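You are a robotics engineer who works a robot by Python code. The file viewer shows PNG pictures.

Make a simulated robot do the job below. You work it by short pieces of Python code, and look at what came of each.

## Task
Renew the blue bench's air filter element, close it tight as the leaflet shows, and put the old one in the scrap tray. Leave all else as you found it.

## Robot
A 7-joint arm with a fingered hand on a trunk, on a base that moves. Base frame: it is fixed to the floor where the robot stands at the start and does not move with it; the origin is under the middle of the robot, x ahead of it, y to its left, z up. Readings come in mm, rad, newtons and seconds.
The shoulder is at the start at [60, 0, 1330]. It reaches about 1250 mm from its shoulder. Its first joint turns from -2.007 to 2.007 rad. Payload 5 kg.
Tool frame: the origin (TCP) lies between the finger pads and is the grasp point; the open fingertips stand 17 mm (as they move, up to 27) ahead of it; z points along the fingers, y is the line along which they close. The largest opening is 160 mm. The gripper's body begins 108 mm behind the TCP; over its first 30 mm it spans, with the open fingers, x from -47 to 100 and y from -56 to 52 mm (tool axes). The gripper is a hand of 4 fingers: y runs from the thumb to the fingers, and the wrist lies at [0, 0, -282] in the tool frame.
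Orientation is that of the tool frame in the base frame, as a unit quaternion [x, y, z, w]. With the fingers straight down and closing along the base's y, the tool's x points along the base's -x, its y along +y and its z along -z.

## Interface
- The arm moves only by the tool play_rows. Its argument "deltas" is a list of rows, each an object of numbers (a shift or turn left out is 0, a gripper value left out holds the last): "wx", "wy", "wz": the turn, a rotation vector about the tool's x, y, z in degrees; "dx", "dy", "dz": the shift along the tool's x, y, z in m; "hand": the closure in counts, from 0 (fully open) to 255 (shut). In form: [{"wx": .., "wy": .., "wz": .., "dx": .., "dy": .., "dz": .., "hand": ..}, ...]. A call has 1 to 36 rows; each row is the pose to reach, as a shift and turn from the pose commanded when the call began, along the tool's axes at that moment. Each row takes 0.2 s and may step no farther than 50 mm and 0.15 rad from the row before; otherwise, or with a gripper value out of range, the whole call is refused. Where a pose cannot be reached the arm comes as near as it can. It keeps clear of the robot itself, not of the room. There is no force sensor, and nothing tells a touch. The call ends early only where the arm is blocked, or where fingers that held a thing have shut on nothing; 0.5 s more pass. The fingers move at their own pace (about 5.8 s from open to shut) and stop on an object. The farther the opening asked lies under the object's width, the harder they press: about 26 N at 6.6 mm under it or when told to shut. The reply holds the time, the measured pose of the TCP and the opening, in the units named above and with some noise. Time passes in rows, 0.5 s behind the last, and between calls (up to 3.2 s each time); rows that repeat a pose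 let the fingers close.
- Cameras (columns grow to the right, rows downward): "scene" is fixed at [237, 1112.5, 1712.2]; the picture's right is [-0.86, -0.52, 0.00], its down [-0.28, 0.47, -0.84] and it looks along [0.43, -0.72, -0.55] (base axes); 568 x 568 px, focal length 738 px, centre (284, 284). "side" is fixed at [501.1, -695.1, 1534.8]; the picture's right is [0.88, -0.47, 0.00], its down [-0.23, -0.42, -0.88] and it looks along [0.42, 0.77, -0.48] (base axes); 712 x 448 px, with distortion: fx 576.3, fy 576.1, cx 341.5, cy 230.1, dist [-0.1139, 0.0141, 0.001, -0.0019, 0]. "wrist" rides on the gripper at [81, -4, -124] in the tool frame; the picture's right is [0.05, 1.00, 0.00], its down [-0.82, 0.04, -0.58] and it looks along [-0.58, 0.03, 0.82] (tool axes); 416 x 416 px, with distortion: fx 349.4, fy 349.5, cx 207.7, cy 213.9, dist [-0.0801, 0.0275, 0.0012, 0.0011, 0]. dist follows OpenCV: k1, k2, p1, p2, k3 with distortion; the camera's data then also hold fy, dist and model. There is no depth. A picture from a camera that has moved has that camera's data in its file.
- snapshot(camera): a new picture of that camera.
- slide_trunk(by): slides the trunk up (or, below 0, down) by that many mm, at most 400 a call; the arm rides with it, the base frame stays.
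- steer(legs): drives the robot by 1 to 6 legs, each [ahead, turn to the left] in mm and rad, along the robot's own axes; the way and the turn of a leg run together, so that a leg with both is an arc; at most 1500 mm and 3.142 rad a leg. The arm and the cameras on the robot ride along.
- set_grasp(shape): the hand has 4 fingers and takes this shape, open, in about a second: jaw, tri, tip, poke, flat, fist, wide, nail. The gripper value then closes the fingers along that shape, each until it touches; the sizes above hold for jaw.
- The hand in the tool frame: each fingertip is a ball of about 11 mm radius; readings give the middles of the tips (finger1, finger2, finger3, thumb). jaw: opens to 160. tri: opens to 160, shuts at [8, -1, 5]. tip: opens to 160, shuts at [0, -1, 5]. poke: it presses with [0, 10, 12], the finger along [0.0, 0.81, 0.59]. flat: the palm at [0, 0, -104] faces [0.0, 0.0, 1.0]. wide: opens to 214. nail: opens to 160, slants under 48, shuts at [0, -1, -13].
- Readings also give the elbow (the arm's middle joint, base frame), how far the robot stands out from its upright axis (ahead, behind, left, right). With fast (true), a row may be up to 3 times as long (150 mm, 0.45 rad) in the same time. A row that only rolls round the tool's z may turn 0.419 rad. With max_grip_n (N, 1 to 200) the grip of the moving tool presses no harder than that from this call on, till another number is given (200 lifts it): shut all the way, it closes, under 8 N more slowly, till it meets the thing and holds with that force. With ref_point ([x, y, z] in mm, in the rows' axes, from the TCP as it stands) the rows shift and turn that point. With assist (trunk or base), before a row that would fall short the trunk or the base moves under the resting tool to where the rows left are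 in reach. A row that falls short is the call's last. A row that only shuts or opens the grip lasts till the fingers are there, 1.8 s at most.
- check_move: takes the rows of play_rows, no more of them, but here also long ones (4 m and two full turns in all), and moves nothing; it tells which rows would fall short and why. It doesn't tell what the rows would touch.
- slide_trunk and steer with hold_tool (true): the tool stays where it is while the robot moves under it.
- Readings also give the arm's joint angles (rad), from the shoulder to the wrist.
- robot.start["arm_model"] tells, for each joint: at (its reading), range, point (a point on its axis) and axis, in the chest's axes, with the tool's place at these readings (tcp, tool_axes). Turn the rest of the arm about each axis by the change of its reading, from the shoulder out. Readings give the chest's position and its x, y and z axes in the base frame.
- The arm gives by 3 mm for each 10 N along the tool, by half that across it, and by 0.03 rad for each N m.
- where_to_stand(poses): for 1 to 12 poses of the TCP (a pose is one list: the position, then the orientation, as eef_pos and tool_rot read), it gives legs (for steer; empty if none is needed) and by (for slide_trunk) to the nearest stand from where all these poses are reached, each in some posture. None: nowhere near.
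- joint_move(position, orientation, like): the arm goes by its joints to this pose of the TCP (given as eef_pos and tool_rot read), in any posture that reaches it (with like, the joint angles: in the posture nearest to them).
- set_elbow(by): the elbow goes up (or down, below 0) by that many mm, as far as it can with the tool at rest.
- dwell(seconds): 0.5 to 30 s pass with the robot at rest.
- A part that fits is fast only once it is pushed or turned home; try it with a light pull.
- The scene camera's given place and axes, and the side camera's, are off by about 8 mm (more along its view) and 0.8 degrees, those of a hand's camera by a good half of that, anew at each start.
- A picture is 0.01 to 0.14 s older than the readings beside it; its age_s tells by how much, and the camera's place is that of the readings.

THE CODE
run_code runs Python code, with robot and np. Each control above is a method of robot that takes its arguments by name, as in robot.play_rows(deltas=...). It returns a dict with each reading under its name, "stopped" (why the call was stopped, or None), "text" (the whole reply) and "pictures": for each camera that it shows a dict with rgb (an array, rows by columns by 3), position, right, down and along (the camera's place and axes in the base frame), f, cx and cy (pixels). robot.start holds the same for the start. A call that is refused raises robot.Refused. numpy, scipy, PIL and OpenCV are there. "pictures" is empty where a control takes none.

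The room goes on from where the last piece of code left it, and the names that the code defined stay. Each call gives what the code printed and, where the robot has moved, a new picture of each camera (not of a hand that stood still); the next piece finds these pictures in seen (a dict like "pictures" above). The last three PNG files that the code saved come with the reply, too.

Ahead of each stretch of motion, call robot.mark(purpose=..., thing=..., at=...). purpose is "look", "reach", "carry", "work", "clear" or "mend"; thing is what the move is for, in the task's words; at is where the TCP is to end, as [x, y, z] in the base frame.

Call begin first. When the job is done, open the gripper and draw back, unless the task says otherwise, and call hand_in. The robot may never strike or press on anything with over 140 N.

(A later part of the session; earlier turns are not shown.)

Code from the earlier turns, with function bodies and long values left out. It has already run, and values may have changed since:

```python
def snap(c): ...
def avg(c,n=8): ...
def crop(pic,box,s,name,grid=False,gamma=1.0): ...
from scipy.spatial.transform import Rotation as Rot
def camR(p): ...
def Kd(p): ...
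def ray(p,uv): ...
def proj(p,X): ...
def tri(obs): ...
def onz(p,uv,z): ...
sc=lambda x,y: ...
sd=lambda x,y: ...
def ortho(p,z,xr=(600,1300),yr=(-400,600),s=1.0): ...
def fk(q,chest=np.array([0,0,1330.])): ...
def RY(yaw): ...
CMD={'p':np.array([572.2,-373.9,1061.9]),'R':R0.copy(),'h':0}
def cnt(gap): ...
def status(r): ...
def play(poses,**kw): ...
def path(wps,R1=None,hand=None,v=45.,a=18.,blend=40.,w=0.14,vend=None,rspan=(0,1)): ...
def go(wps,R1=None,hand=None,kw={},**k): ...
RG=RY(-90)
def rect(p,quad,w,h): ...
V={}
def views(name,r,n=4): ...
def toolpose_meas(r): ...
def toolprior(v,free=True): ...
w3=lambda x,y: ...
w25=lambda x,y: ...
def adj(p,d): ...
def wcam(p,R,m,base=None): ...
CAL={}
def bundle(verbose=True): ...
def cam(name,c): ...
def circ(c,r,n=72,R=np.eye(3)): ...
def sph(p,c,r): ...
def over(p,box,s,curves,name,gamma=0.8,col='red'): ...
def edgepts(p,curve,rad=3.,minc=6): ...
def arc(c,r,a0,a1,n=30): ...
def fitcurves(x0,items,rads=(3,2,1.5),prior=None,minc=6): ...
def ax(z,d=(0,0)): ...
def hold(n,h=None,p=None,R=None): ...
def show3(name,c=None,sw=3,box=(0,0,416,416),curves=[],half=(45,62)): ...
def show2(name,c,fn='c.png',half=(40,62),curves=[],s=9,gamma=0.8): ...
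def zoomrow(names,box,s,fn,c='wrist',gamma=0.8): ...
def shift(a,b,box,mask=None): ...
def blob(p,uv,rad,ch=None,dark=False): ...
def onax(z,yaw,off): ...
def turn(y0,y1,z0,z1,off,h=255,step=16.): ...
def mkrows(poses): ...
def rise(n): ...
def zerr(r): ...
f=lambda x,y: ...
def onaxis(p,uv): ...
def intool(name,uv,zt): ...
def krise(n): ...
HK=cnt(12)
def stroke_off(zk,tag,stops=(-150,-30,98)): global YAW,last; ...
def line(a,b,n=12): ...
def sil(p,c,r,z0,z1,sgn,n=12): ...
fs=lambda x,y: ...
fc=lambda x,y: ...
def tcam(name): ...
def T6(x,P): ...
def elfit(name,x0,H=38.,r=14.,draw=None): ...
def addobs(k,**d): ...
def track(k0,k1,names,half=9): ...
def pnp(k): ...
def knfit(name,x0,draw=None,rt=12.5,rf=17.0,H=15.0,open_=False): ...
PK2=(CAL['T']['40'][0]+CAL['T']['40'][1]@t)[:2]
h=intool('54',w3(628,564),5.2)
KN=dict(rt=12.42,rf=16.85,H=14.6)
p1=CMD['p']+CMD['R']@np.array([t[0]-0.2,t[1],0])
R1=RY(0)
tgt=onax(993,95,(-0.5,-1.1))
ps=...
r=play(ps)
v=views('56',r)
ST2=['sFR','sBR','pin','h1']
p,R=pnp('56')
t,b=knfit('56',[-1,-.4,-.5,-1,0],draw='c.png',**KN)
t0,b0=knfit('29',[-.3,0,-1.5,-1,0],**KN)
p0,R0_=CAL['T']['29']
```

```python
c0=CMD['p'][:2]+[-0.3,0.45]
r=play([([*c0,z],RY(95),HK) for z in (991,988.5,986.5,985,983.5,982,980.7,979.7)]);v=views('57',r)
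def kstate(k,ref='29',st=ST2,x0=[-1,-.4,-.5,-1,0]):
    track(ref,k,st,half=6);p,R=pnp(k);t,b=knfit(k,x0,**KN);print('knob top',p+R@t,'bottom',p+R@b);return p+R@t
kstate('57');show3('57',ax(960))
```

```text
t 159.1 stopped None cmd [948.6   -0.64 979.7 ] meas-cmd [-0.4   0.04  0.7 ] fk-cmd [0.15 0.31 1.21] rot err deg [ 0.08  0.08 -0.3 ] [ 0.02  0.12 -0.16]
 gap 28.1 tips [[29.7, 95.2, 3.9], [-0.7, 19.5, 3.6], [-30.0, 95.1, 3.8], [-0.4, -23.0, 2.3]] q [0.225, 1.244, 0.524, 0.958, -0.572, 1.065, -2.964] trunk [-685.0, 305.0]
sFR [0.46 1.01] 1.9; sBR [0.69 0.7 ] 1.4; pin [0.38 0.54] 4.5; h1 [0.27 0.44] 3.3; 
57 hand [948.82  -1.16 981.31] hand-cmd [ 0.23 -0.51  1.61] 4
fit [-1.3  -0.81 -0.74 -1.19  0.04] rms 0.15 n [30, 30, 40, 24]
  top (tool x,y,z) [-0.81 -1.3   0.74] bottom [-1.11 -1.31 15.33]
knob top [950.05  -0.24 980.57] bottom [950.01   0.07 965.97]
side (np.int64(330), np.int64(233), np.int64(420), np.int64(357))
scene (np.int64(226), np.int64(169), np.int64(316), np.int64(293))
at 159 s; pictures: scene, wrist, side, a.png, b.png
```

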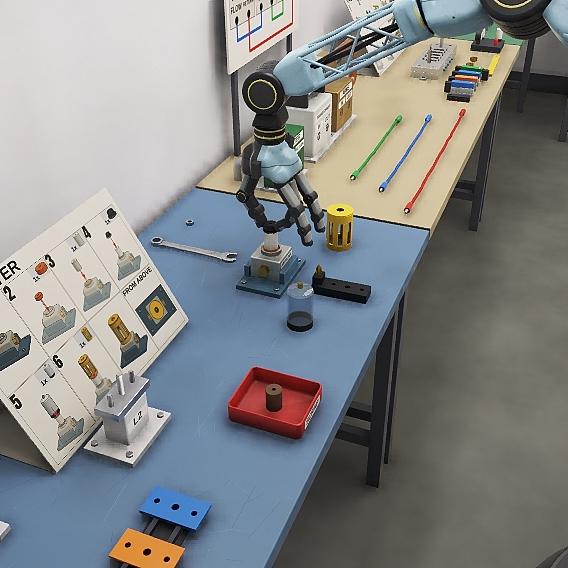

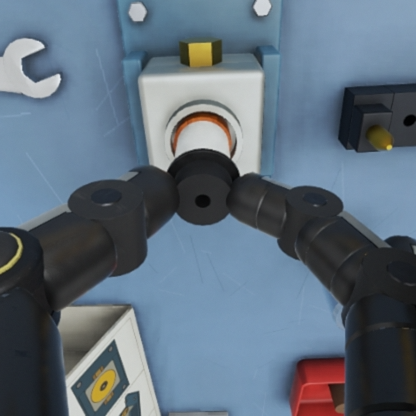

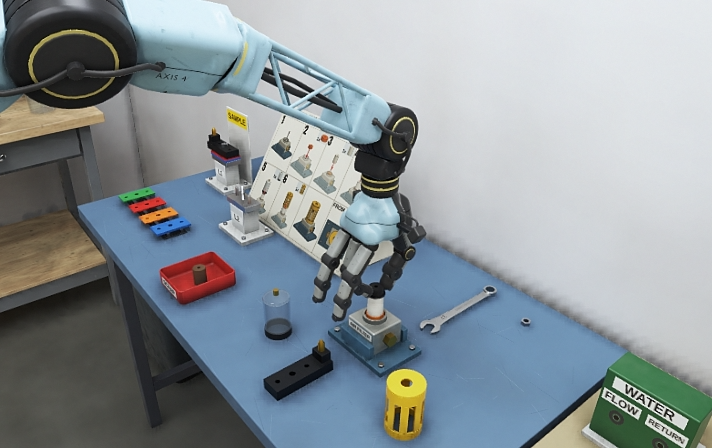

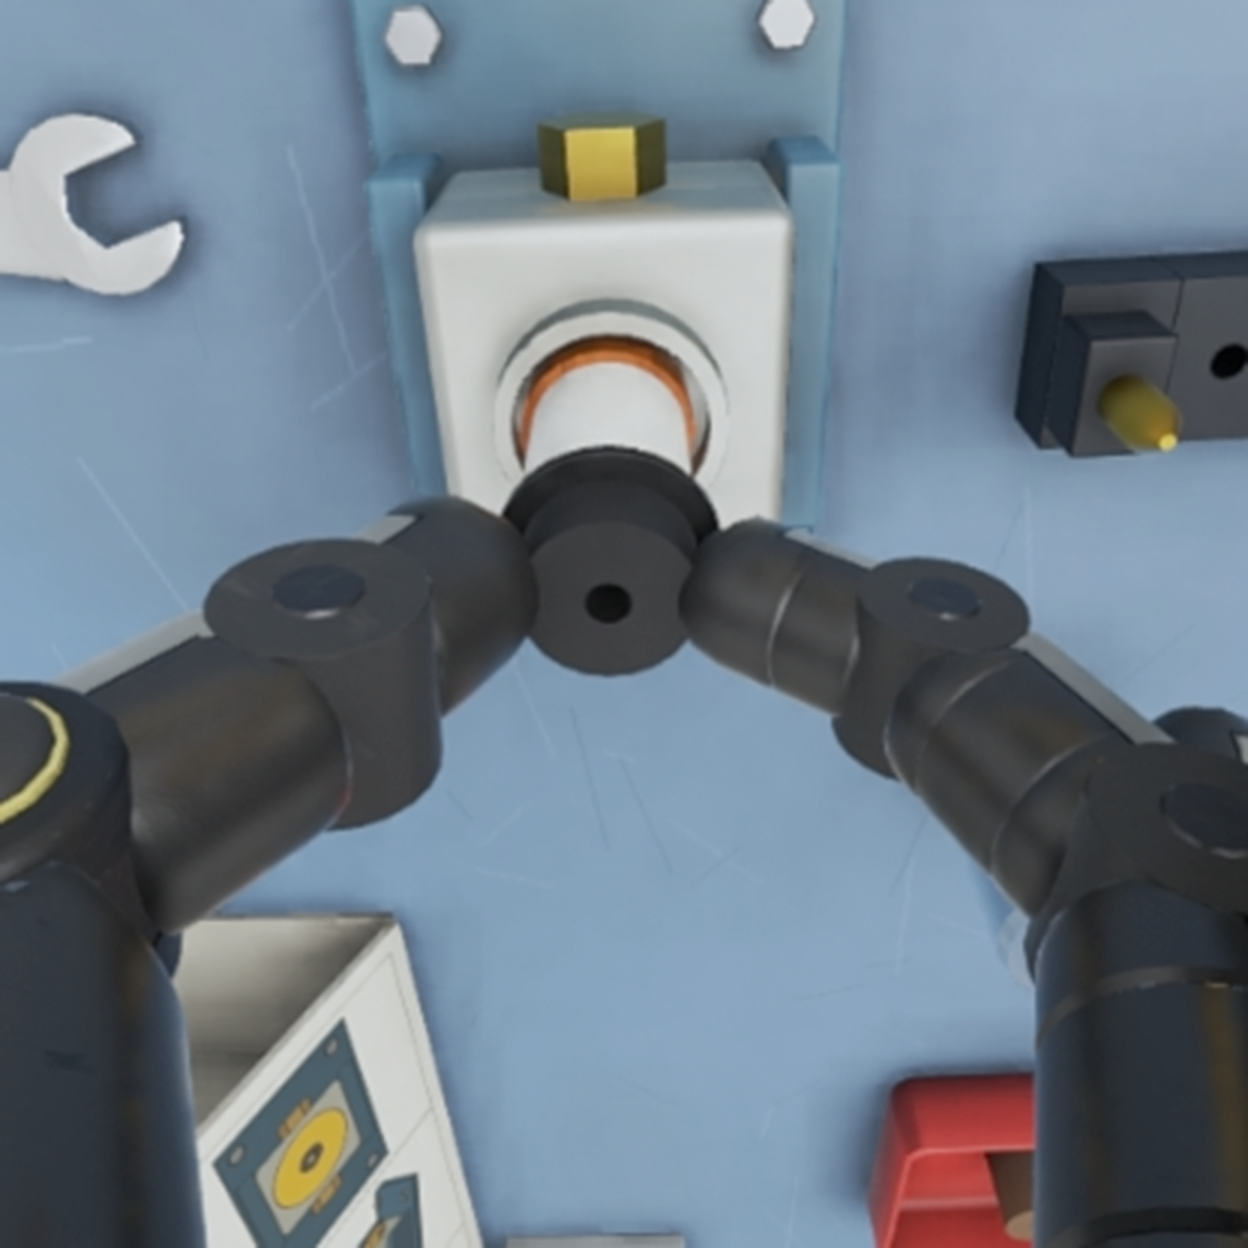

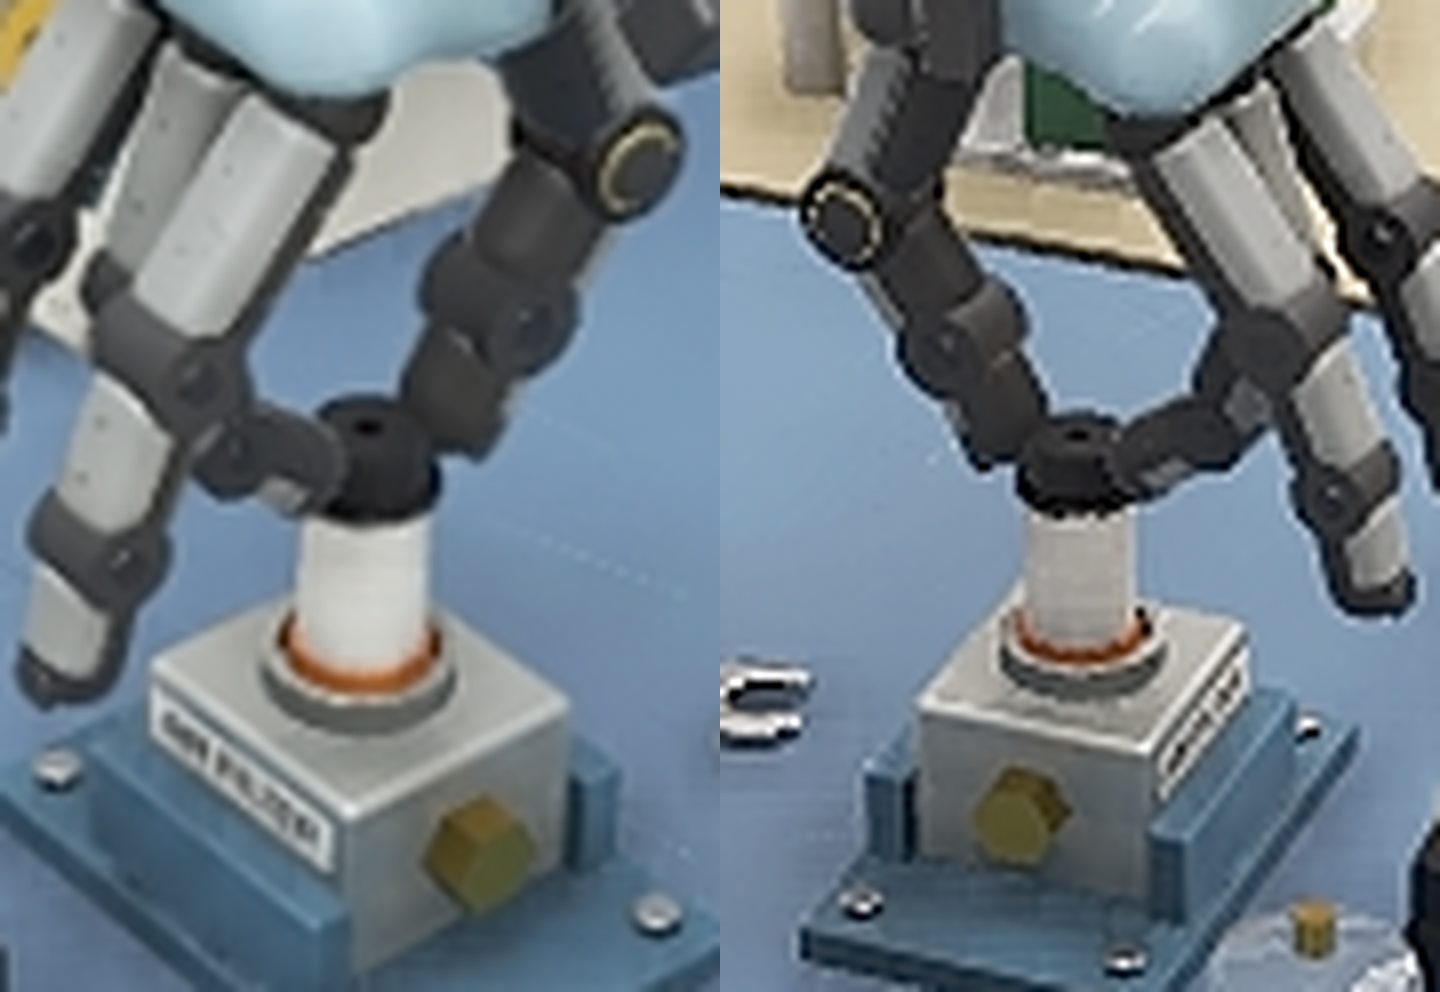

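```python
OK_=(-0.3,-1.2)
robot.mark(purpose='work',thing='black knob',at=onax(978.5,-270,OK_)[0].tolist())
ps=turn(95,-270,979.5,978.5,OK_,h=HK,step=18)
t=robot.check_move(deltas=mkrows(ps))['text'];print(len(ps),t);assert t.startswith('every')
r=play(ps);v=views('58',r);print(r.get("joints allow a turn about the tool's z of"));kstate('58');show3('58',ax(960))
```

```text
22 every row is in reach
fingertips at the last pose, as now bent (base frame): [[854.0, -31.0, 974.0], [930.0, -1.0, 974.0], [854.0, 29.0, 974.0], [972.0, -1.0, 976.0]]
t 164.1 stopped None cmd [948.75  -0.8  978.5 ] meas-cmd [-1.05  1.    1.2 ] fk-cmd [0.14 0.3  1.47] rot err deg [ 0.32  0.16 -0.32] [ 0.13  0.18 -0.33]
 gap 27.4 tips [[29.7, 95.2, 3.9], [-0.7, 19.5, 3.6], [-30.0, 95.1, 3.8], [-0.4, -23.0, 2.3]] q [-0.262, 1.271, -0.628, 0.955, 0.686, 1.096, 2.838] trunk [-685.0, 305.0]
[0.175, -6.283]
sBR [0.44 0.82] 1.7; pin [0.02 0.85] 4.8; 
58 hand [948.81  -0.86 980.11] hand-cmd [ 0.06 -0.06  1.61] 2
fit [-1.12 -0.62 -0.61 -1.06  0.2 ] rms 0.15 n [30, 30, 40, 24]
  top (tool x,y,z) [-0.62 -1.12  0.61] bottom [-0.89 -1.17 15.21]
knob top [949.94  -0.24 979.5 ] bottom [949.96   0.08 964.9 ]
side (np.int64(330), np.int64(233), np.int64(420), np.int64(357))
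scene (np.int64(226), np.int64(169), np.int64(316), np.int64(293))
at 164 s; pictures: scene, wrist, side, a.png, b.png
```

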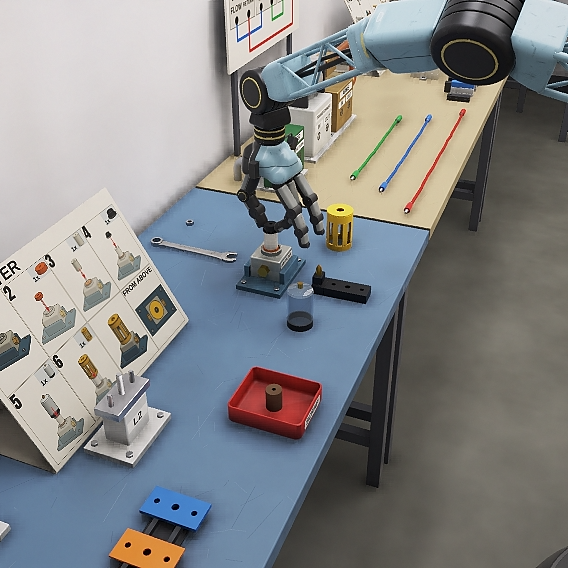

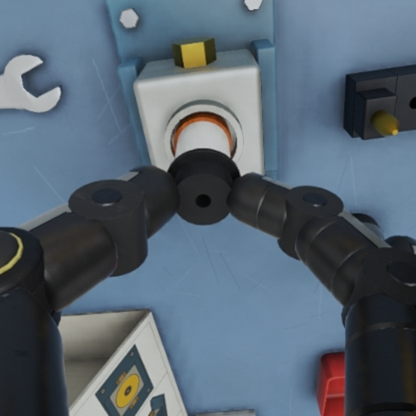

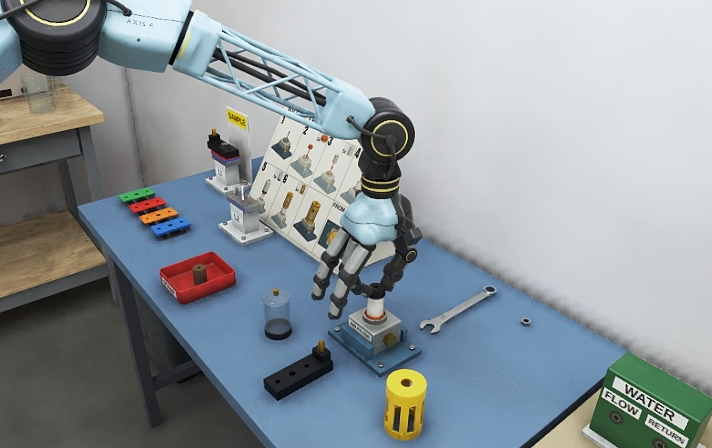

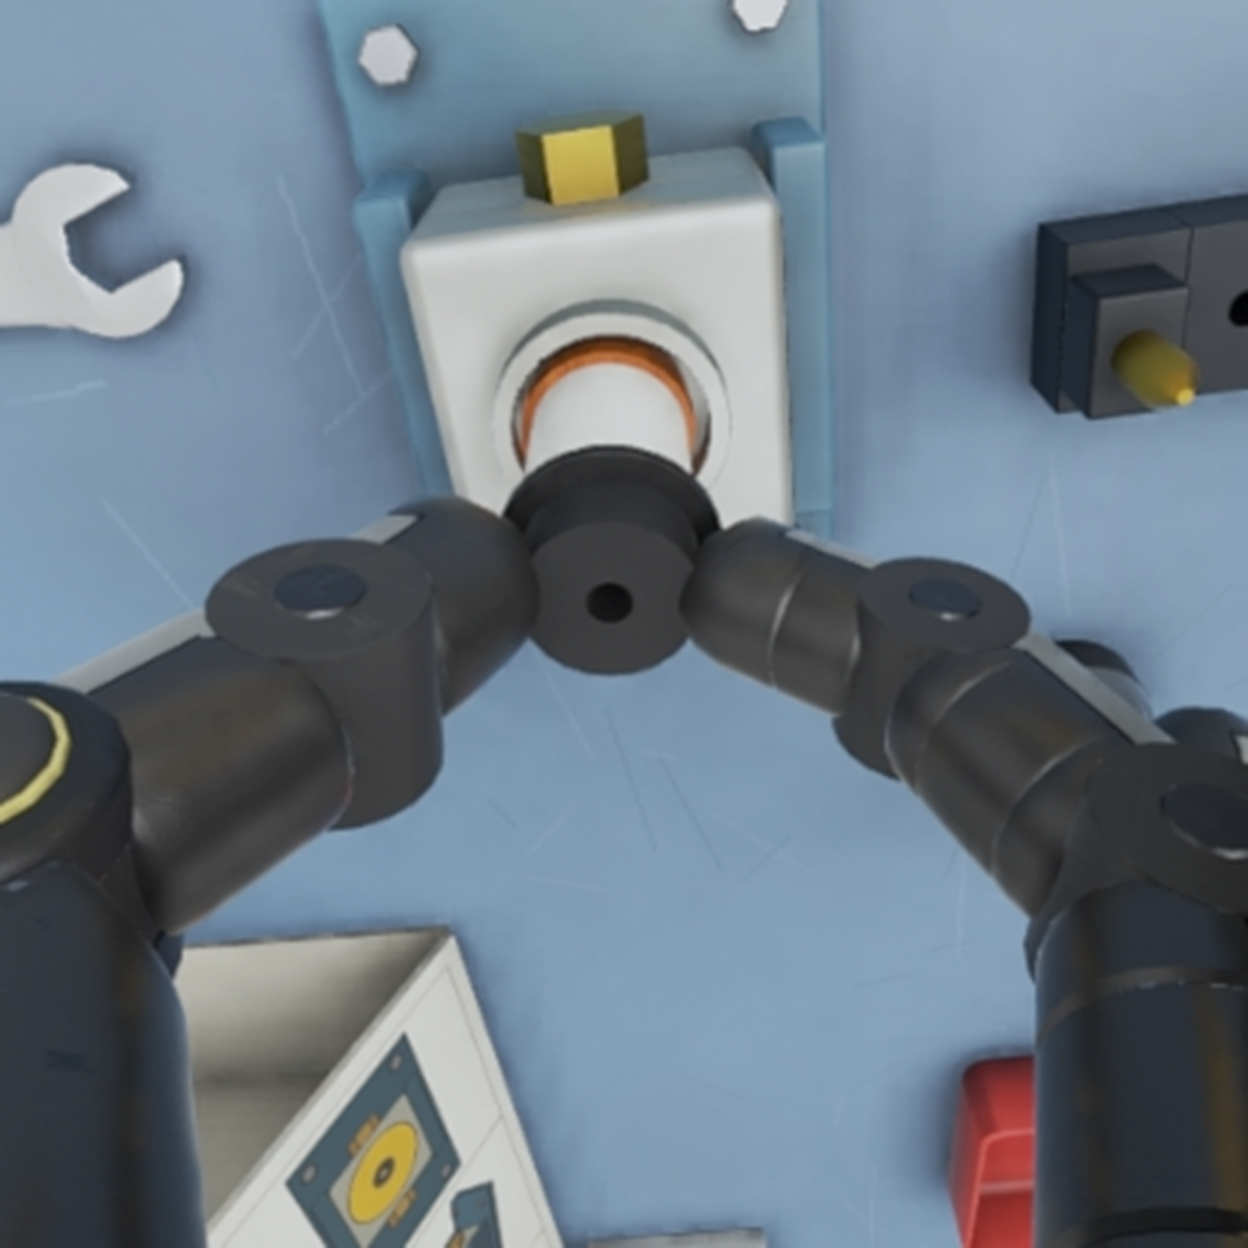

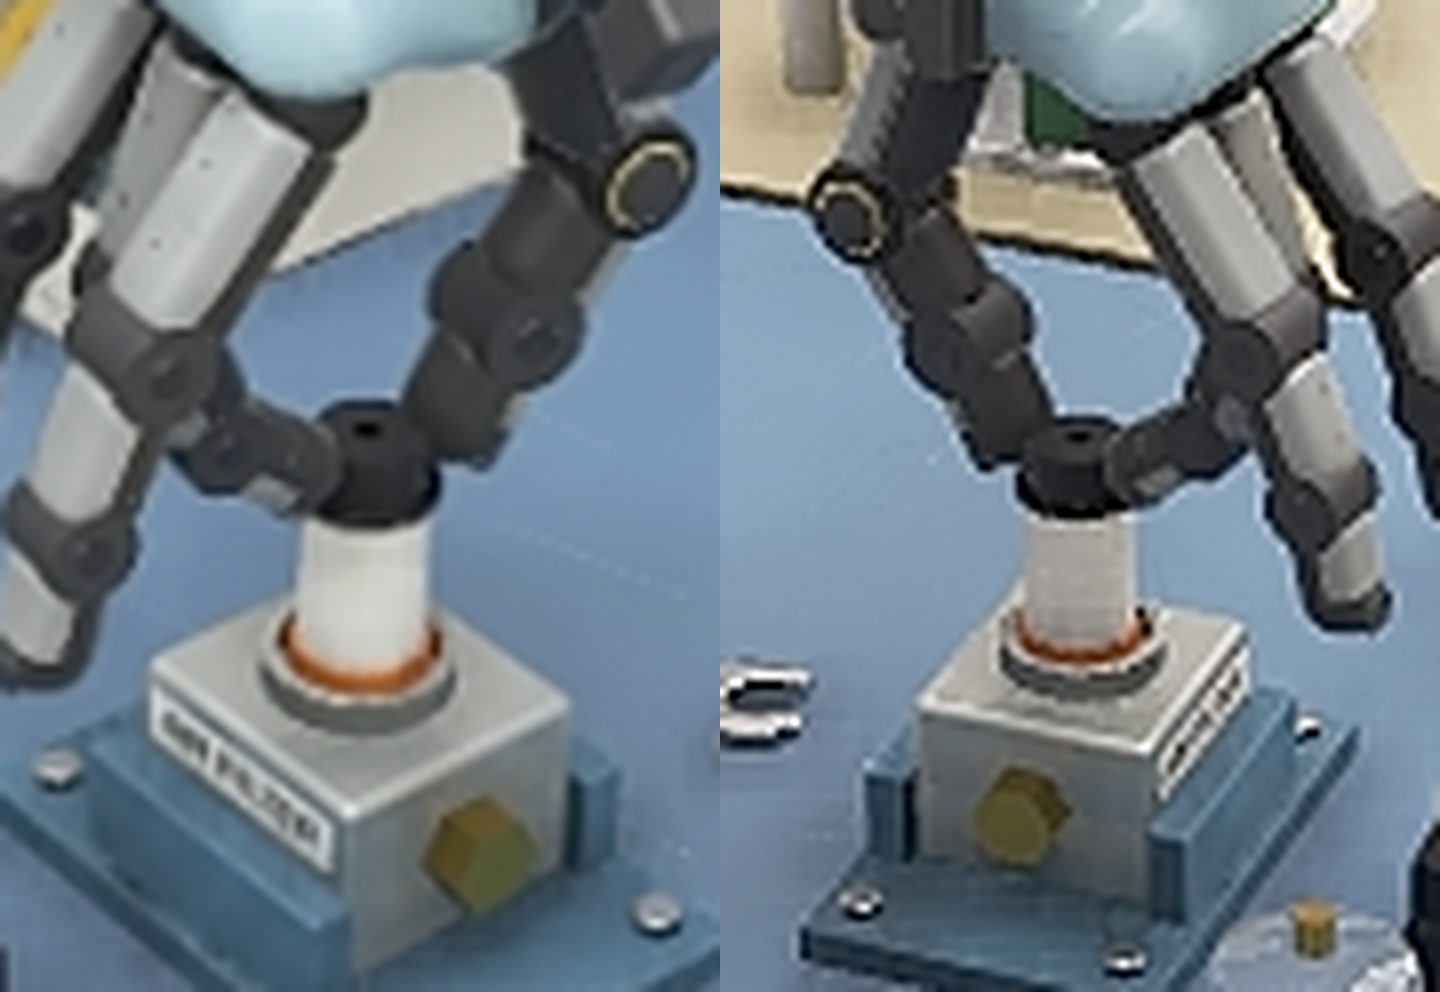

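```python
OK_=(0.1,-0.7)
def krise(n):
    a=shift(V['22']['side'],V[n]['side'],(366,281,386,291));b=shift(V['24']['scene'],V[n]['scene'],(263,220,278,227))
    ka=(proj(CAL['C']['side'],ax(978))-proj(CAL['C']['side'],ax(977)))[0,1];kb=(proj(CAL['C']['scene'],ax(978))-proj(CAL['C']['scene'],ax(977)))[0,1]
    print(n,'knob rise mm side',(a[1]/ka).round(2),'scene',(b[1]/kb).round(2))
for k in ['29','34','38o']: krise(k)
def rewind(y0,y1,zk,tag):
    robot.mark(purpose='reach',thing='black knob',at=onax(zk,y1,OK_)[0].tolist())
    p=CMD['p'].copy();p[2]=zk
    r=play([(p,RY(y0),HK),(p,RY(y0),cnt(38))]);assert r['finger_gap']>33
    r=play(turn(y0,y1,zk,zk,OK_,h=cnt(38),step=22.5));views(tag,r);krise(tag)
rewind(-270,96,979.5,'59')
robot.mark(purpose='work',thing='black knob',at=onax(978,-270,OK_)[0].tolist())
r=play(hold(1,HK)+turn(96,-270,979.3,978.2,OK_,h=HK,step=20));v=views('60',r);kstate('60')
rewind(-270,96,978.5,'61');kstate('61',x0=[-.5,0,0,-1,0]);show3('61',ax(960))
```

```text
29 knob rise mm side 1.08 scene 1.24
34 knob rise mm side 1.76 scene 2.12
38o knob rise mm side 2.84 scene 2.95
t 165.7 stopped None cmd [948.75  -0.8  979.5 ] meas-cmd [-0.95  1.3   0.  ] fk-cmd [ 0.15  0.46 -0.09] rot err deg [ 0.24  0.08 -0.  ] [ 0.14  0.13 -0.12]
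 gap 36.5 tips [[30.0, 116.2, -8.2], [0.3, 27.8, 6.1], [-29.8, 119.2, -9.7], [0.0, -31.6, 4.5]] q [-0.262, 1.271, -0.627, 0.956, 0.686, 1.094, 2.834] trunk [-685.0, 305.0]
t 170.1 stopped None cmd [949.24  -0.47 979.5 ] meas-cmd [ 0.16 -1.03 -1.2 ] fk-cmd [-0.55  0.97 -1.27] rot err deg [-0.15 -0.17  0.24] [-0.2   0.01  0.3 ]
 gap 36.9 tips [[30.3, 123.6, -14.9], [0.2, 30.3, 6.9], [-28.7, 124.5, -15.2], [0.1, -32.2, 4.6]] q [0.23, 1.25, 0.541, 0.96, -0.597, 1.065, -2.976] trunk [-685.0, 305.0]
59 knob rise mm side 1.94 scene 2.08
t 175.2 stopped None cmd [949.25  -0.4  978.2 ] meas-cmd [ 0.35 -0.6   0.5 ] fk-cmd [ 0.4  -0.57  1.8 ] rot err deg [ 0.16  0.49 -0.32] [ 0.13  0.54 -0.34]
 gap 19.6 tips [[29.9, 105.5, -0.8], [0.6, 18.2, 4.6], [-30.0, 104.1, 0.0], [0.2, -22.7, 4.4]] q [-0.26, 1.278, -0.634, 0.941, 0.689, 1.11, 2.841] trunk [-685.0, 305.0]
sBR [ 0.66 -0.02] 1.8; pin [0.14 0.09] 5.5; 
60 hand [949.81  -0.56 979.26] hand-cmd [ 0.56 -0.16  1.06] 2
fit [-0.2  -0.32 -0.78 -1.09  0.68] rms 0.15 n [30, 30, 40, 24]
  top (tool x,y,z) [-0.32 -0.2   0.78] bottom [-0.6  -0.38 15.38]
knob top [950.01  -0.24 978.47] bottom [950.06   0.08 963.88]
t 177.1 stopped None cmd [949.25  -0.4  978.5 ] meas-cmd [ 0.95  0.   -0.1 ] fk-cmd [1.27 0.16 1.72] rot err deg [0.24 0.08 0.16] [ 0.22 -0.07  0.08]
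 gap 37.2 tips [[30.5, 123.9, -14.2], [-0.1, 29.7, 6.5], [-29.4, 123.5, -14.8], [0.2, -31.3, 4.2]] q [-0.262, 1.272, -0.63, 0.953, 0.691, 1.094, 2.829] trunk [-685.0, 305.0]
t 181.5 stopped None cmd [949.24  -0.47 978.5 ] meas-cmd [-0.14  1.07  0.2 ] fk-cmd [-0.34  0.53 -0.27] rot err deg [ 0.09 -0.08  0.16] [ 0.07 -0.03  0.22]
 gap 37.1 tips [[29.9, 125.3, -14.5], [-0.1, 29.7, 6.5], [-29.6, 124.8, -15.5], [0.2, -31.3, 4.2]] q [0.232, 1.25, 0.541, 0.96, -0.592, 1.063, -2.979] trunk [-685.0, 305.0]
61 knob rise mm side 0.96 scene 1.2
sFR [0.56 1.3 ] 1.8; sBR [0.8  0.78] 1.7; pin [0.15 0.66] 3.3; 
61 hand [949.1   -0.28 978.97] hand-cmd [-0.14  0.19  0.47] 3
fit [-0.89  0.06 -0.51 -1.07 -0.09] rms 0.13 n [30, 30, 40, 24]
  top (tool x,y,z) [ 0.06 -0.89  0.51] bottom [-0.21 -0.87 15.11]
knob top [949.99  -0.24 978.46] bottom [949.96   0.05 963.86]
side (np.int64(330), np.int64(233), np.int64(420), np.int64(357))
scene (np.int64(226), np.int64(169), np.int64(316), np.int64(293))
at 182 s; pictures: scene, wrist, side, a.png, b.png
```

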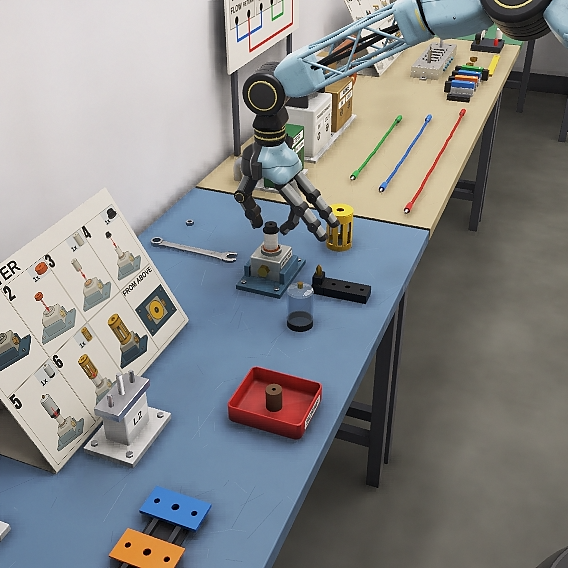

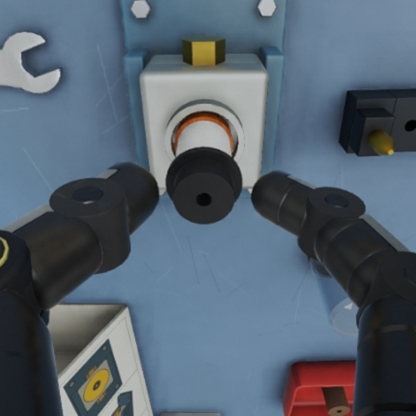

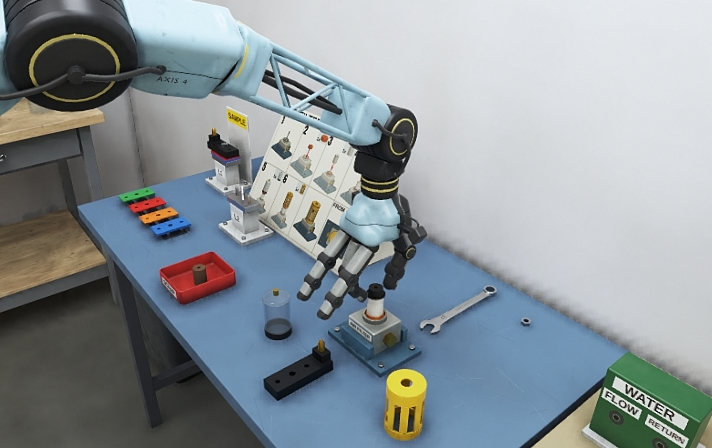

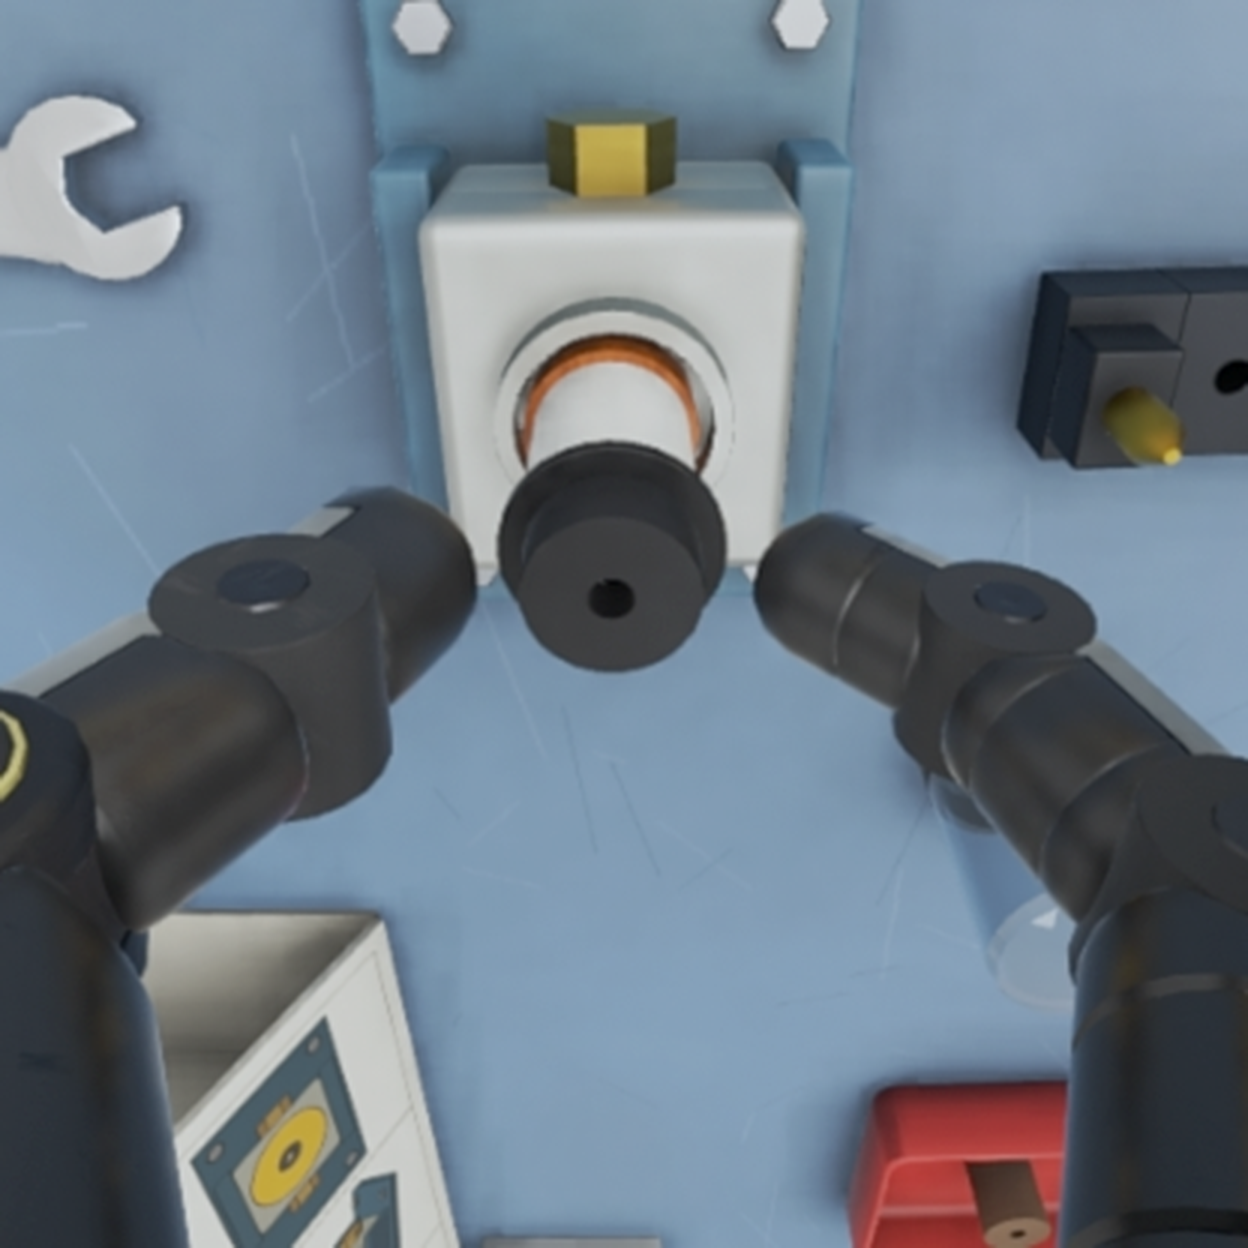

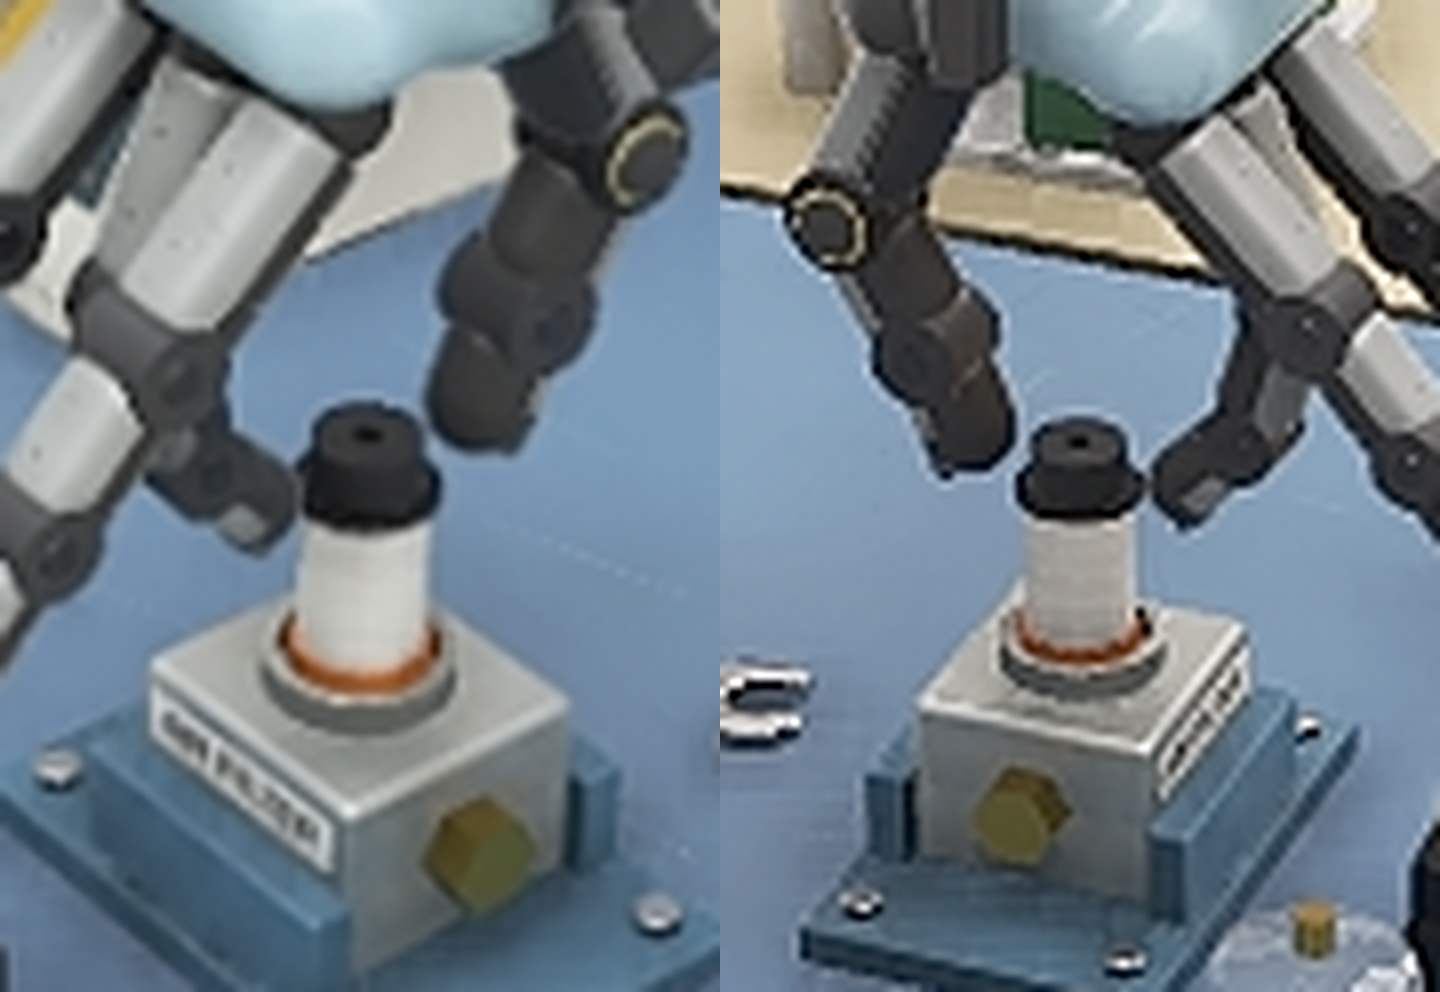

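```python
def twist(v): return Rot.from_matrix(toolprior(v)[1]@v['cmd']['R'].T).as_rotvec(degrees=True)[2].round(2)
robot.mark(purpose='work',thing='black knob',at=onax(977.3,-272,OK_)[0].tolist())
ps=hold(1,HK)+turn(96,-235,978.4,977.4,OK_,h=HK,step=20)+[(*onax(977.3,y,OK_),HK) for y in (-244,-252,-259,-265,-269,-272)]
r=play(ps);v=views('62',r);print('twist',twist(V['58']),twist(V['60']),twist(v));kstate('62');show3('62',ax(960));zoomrow(['25','60','62'],(165,130,245,240),6,'c.png',gamma=0.5)
```

```text
t 187.3 stopped None cmd [949.25  -0.38 977.3 ] meas-cmd [-0.55  0.48  2.1 ] fk-cmd [-0.51 -0.84  1.05] rot err deg [ 0.01  0.32 -0.11] [-0.02  0.44 -0.13]
 gap 20.8 tips [[30.2, 95.6, 4.4], [-0.7, 19.0, 5.0], [-29.6, 95.4, 4.2], [0.2, -23.5, 4.1]] q [-0.265, 1.279, -0.641, 0.948, 0.696, 1.105, 2.868] trunk [-685.0, 305.0]
twist -0.36 -0.36 -0.12
sBR [ 0.33 -0.88] 2.2; pin [ 0.9  -0.25] 4.6; 
62 hand [949.33  -0.01 978.73] hand-cmd [0.08 0.37 1.43] 2
fit [-0.71  0.42 -0.92 -1.39  0.36] rms 0.13 n [30, 30, 40, 23]
  top (tool x,y,z) [ 0.42 -0.71  0.92] bottom [ 0.06 -0.8  15.52]
knob top [950.02  -0.45 977.8 ] bottom [950.04  -0.08 963.21]
side (np.int64(330), np.int64(233), np.int64(420), np.int64(357))
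scene (np.int64(226), np.int64(169), np.int64(316), np.int64(293))
at 187 s; pictures: scene, wrist, side, a.png, b.png, c.png
```

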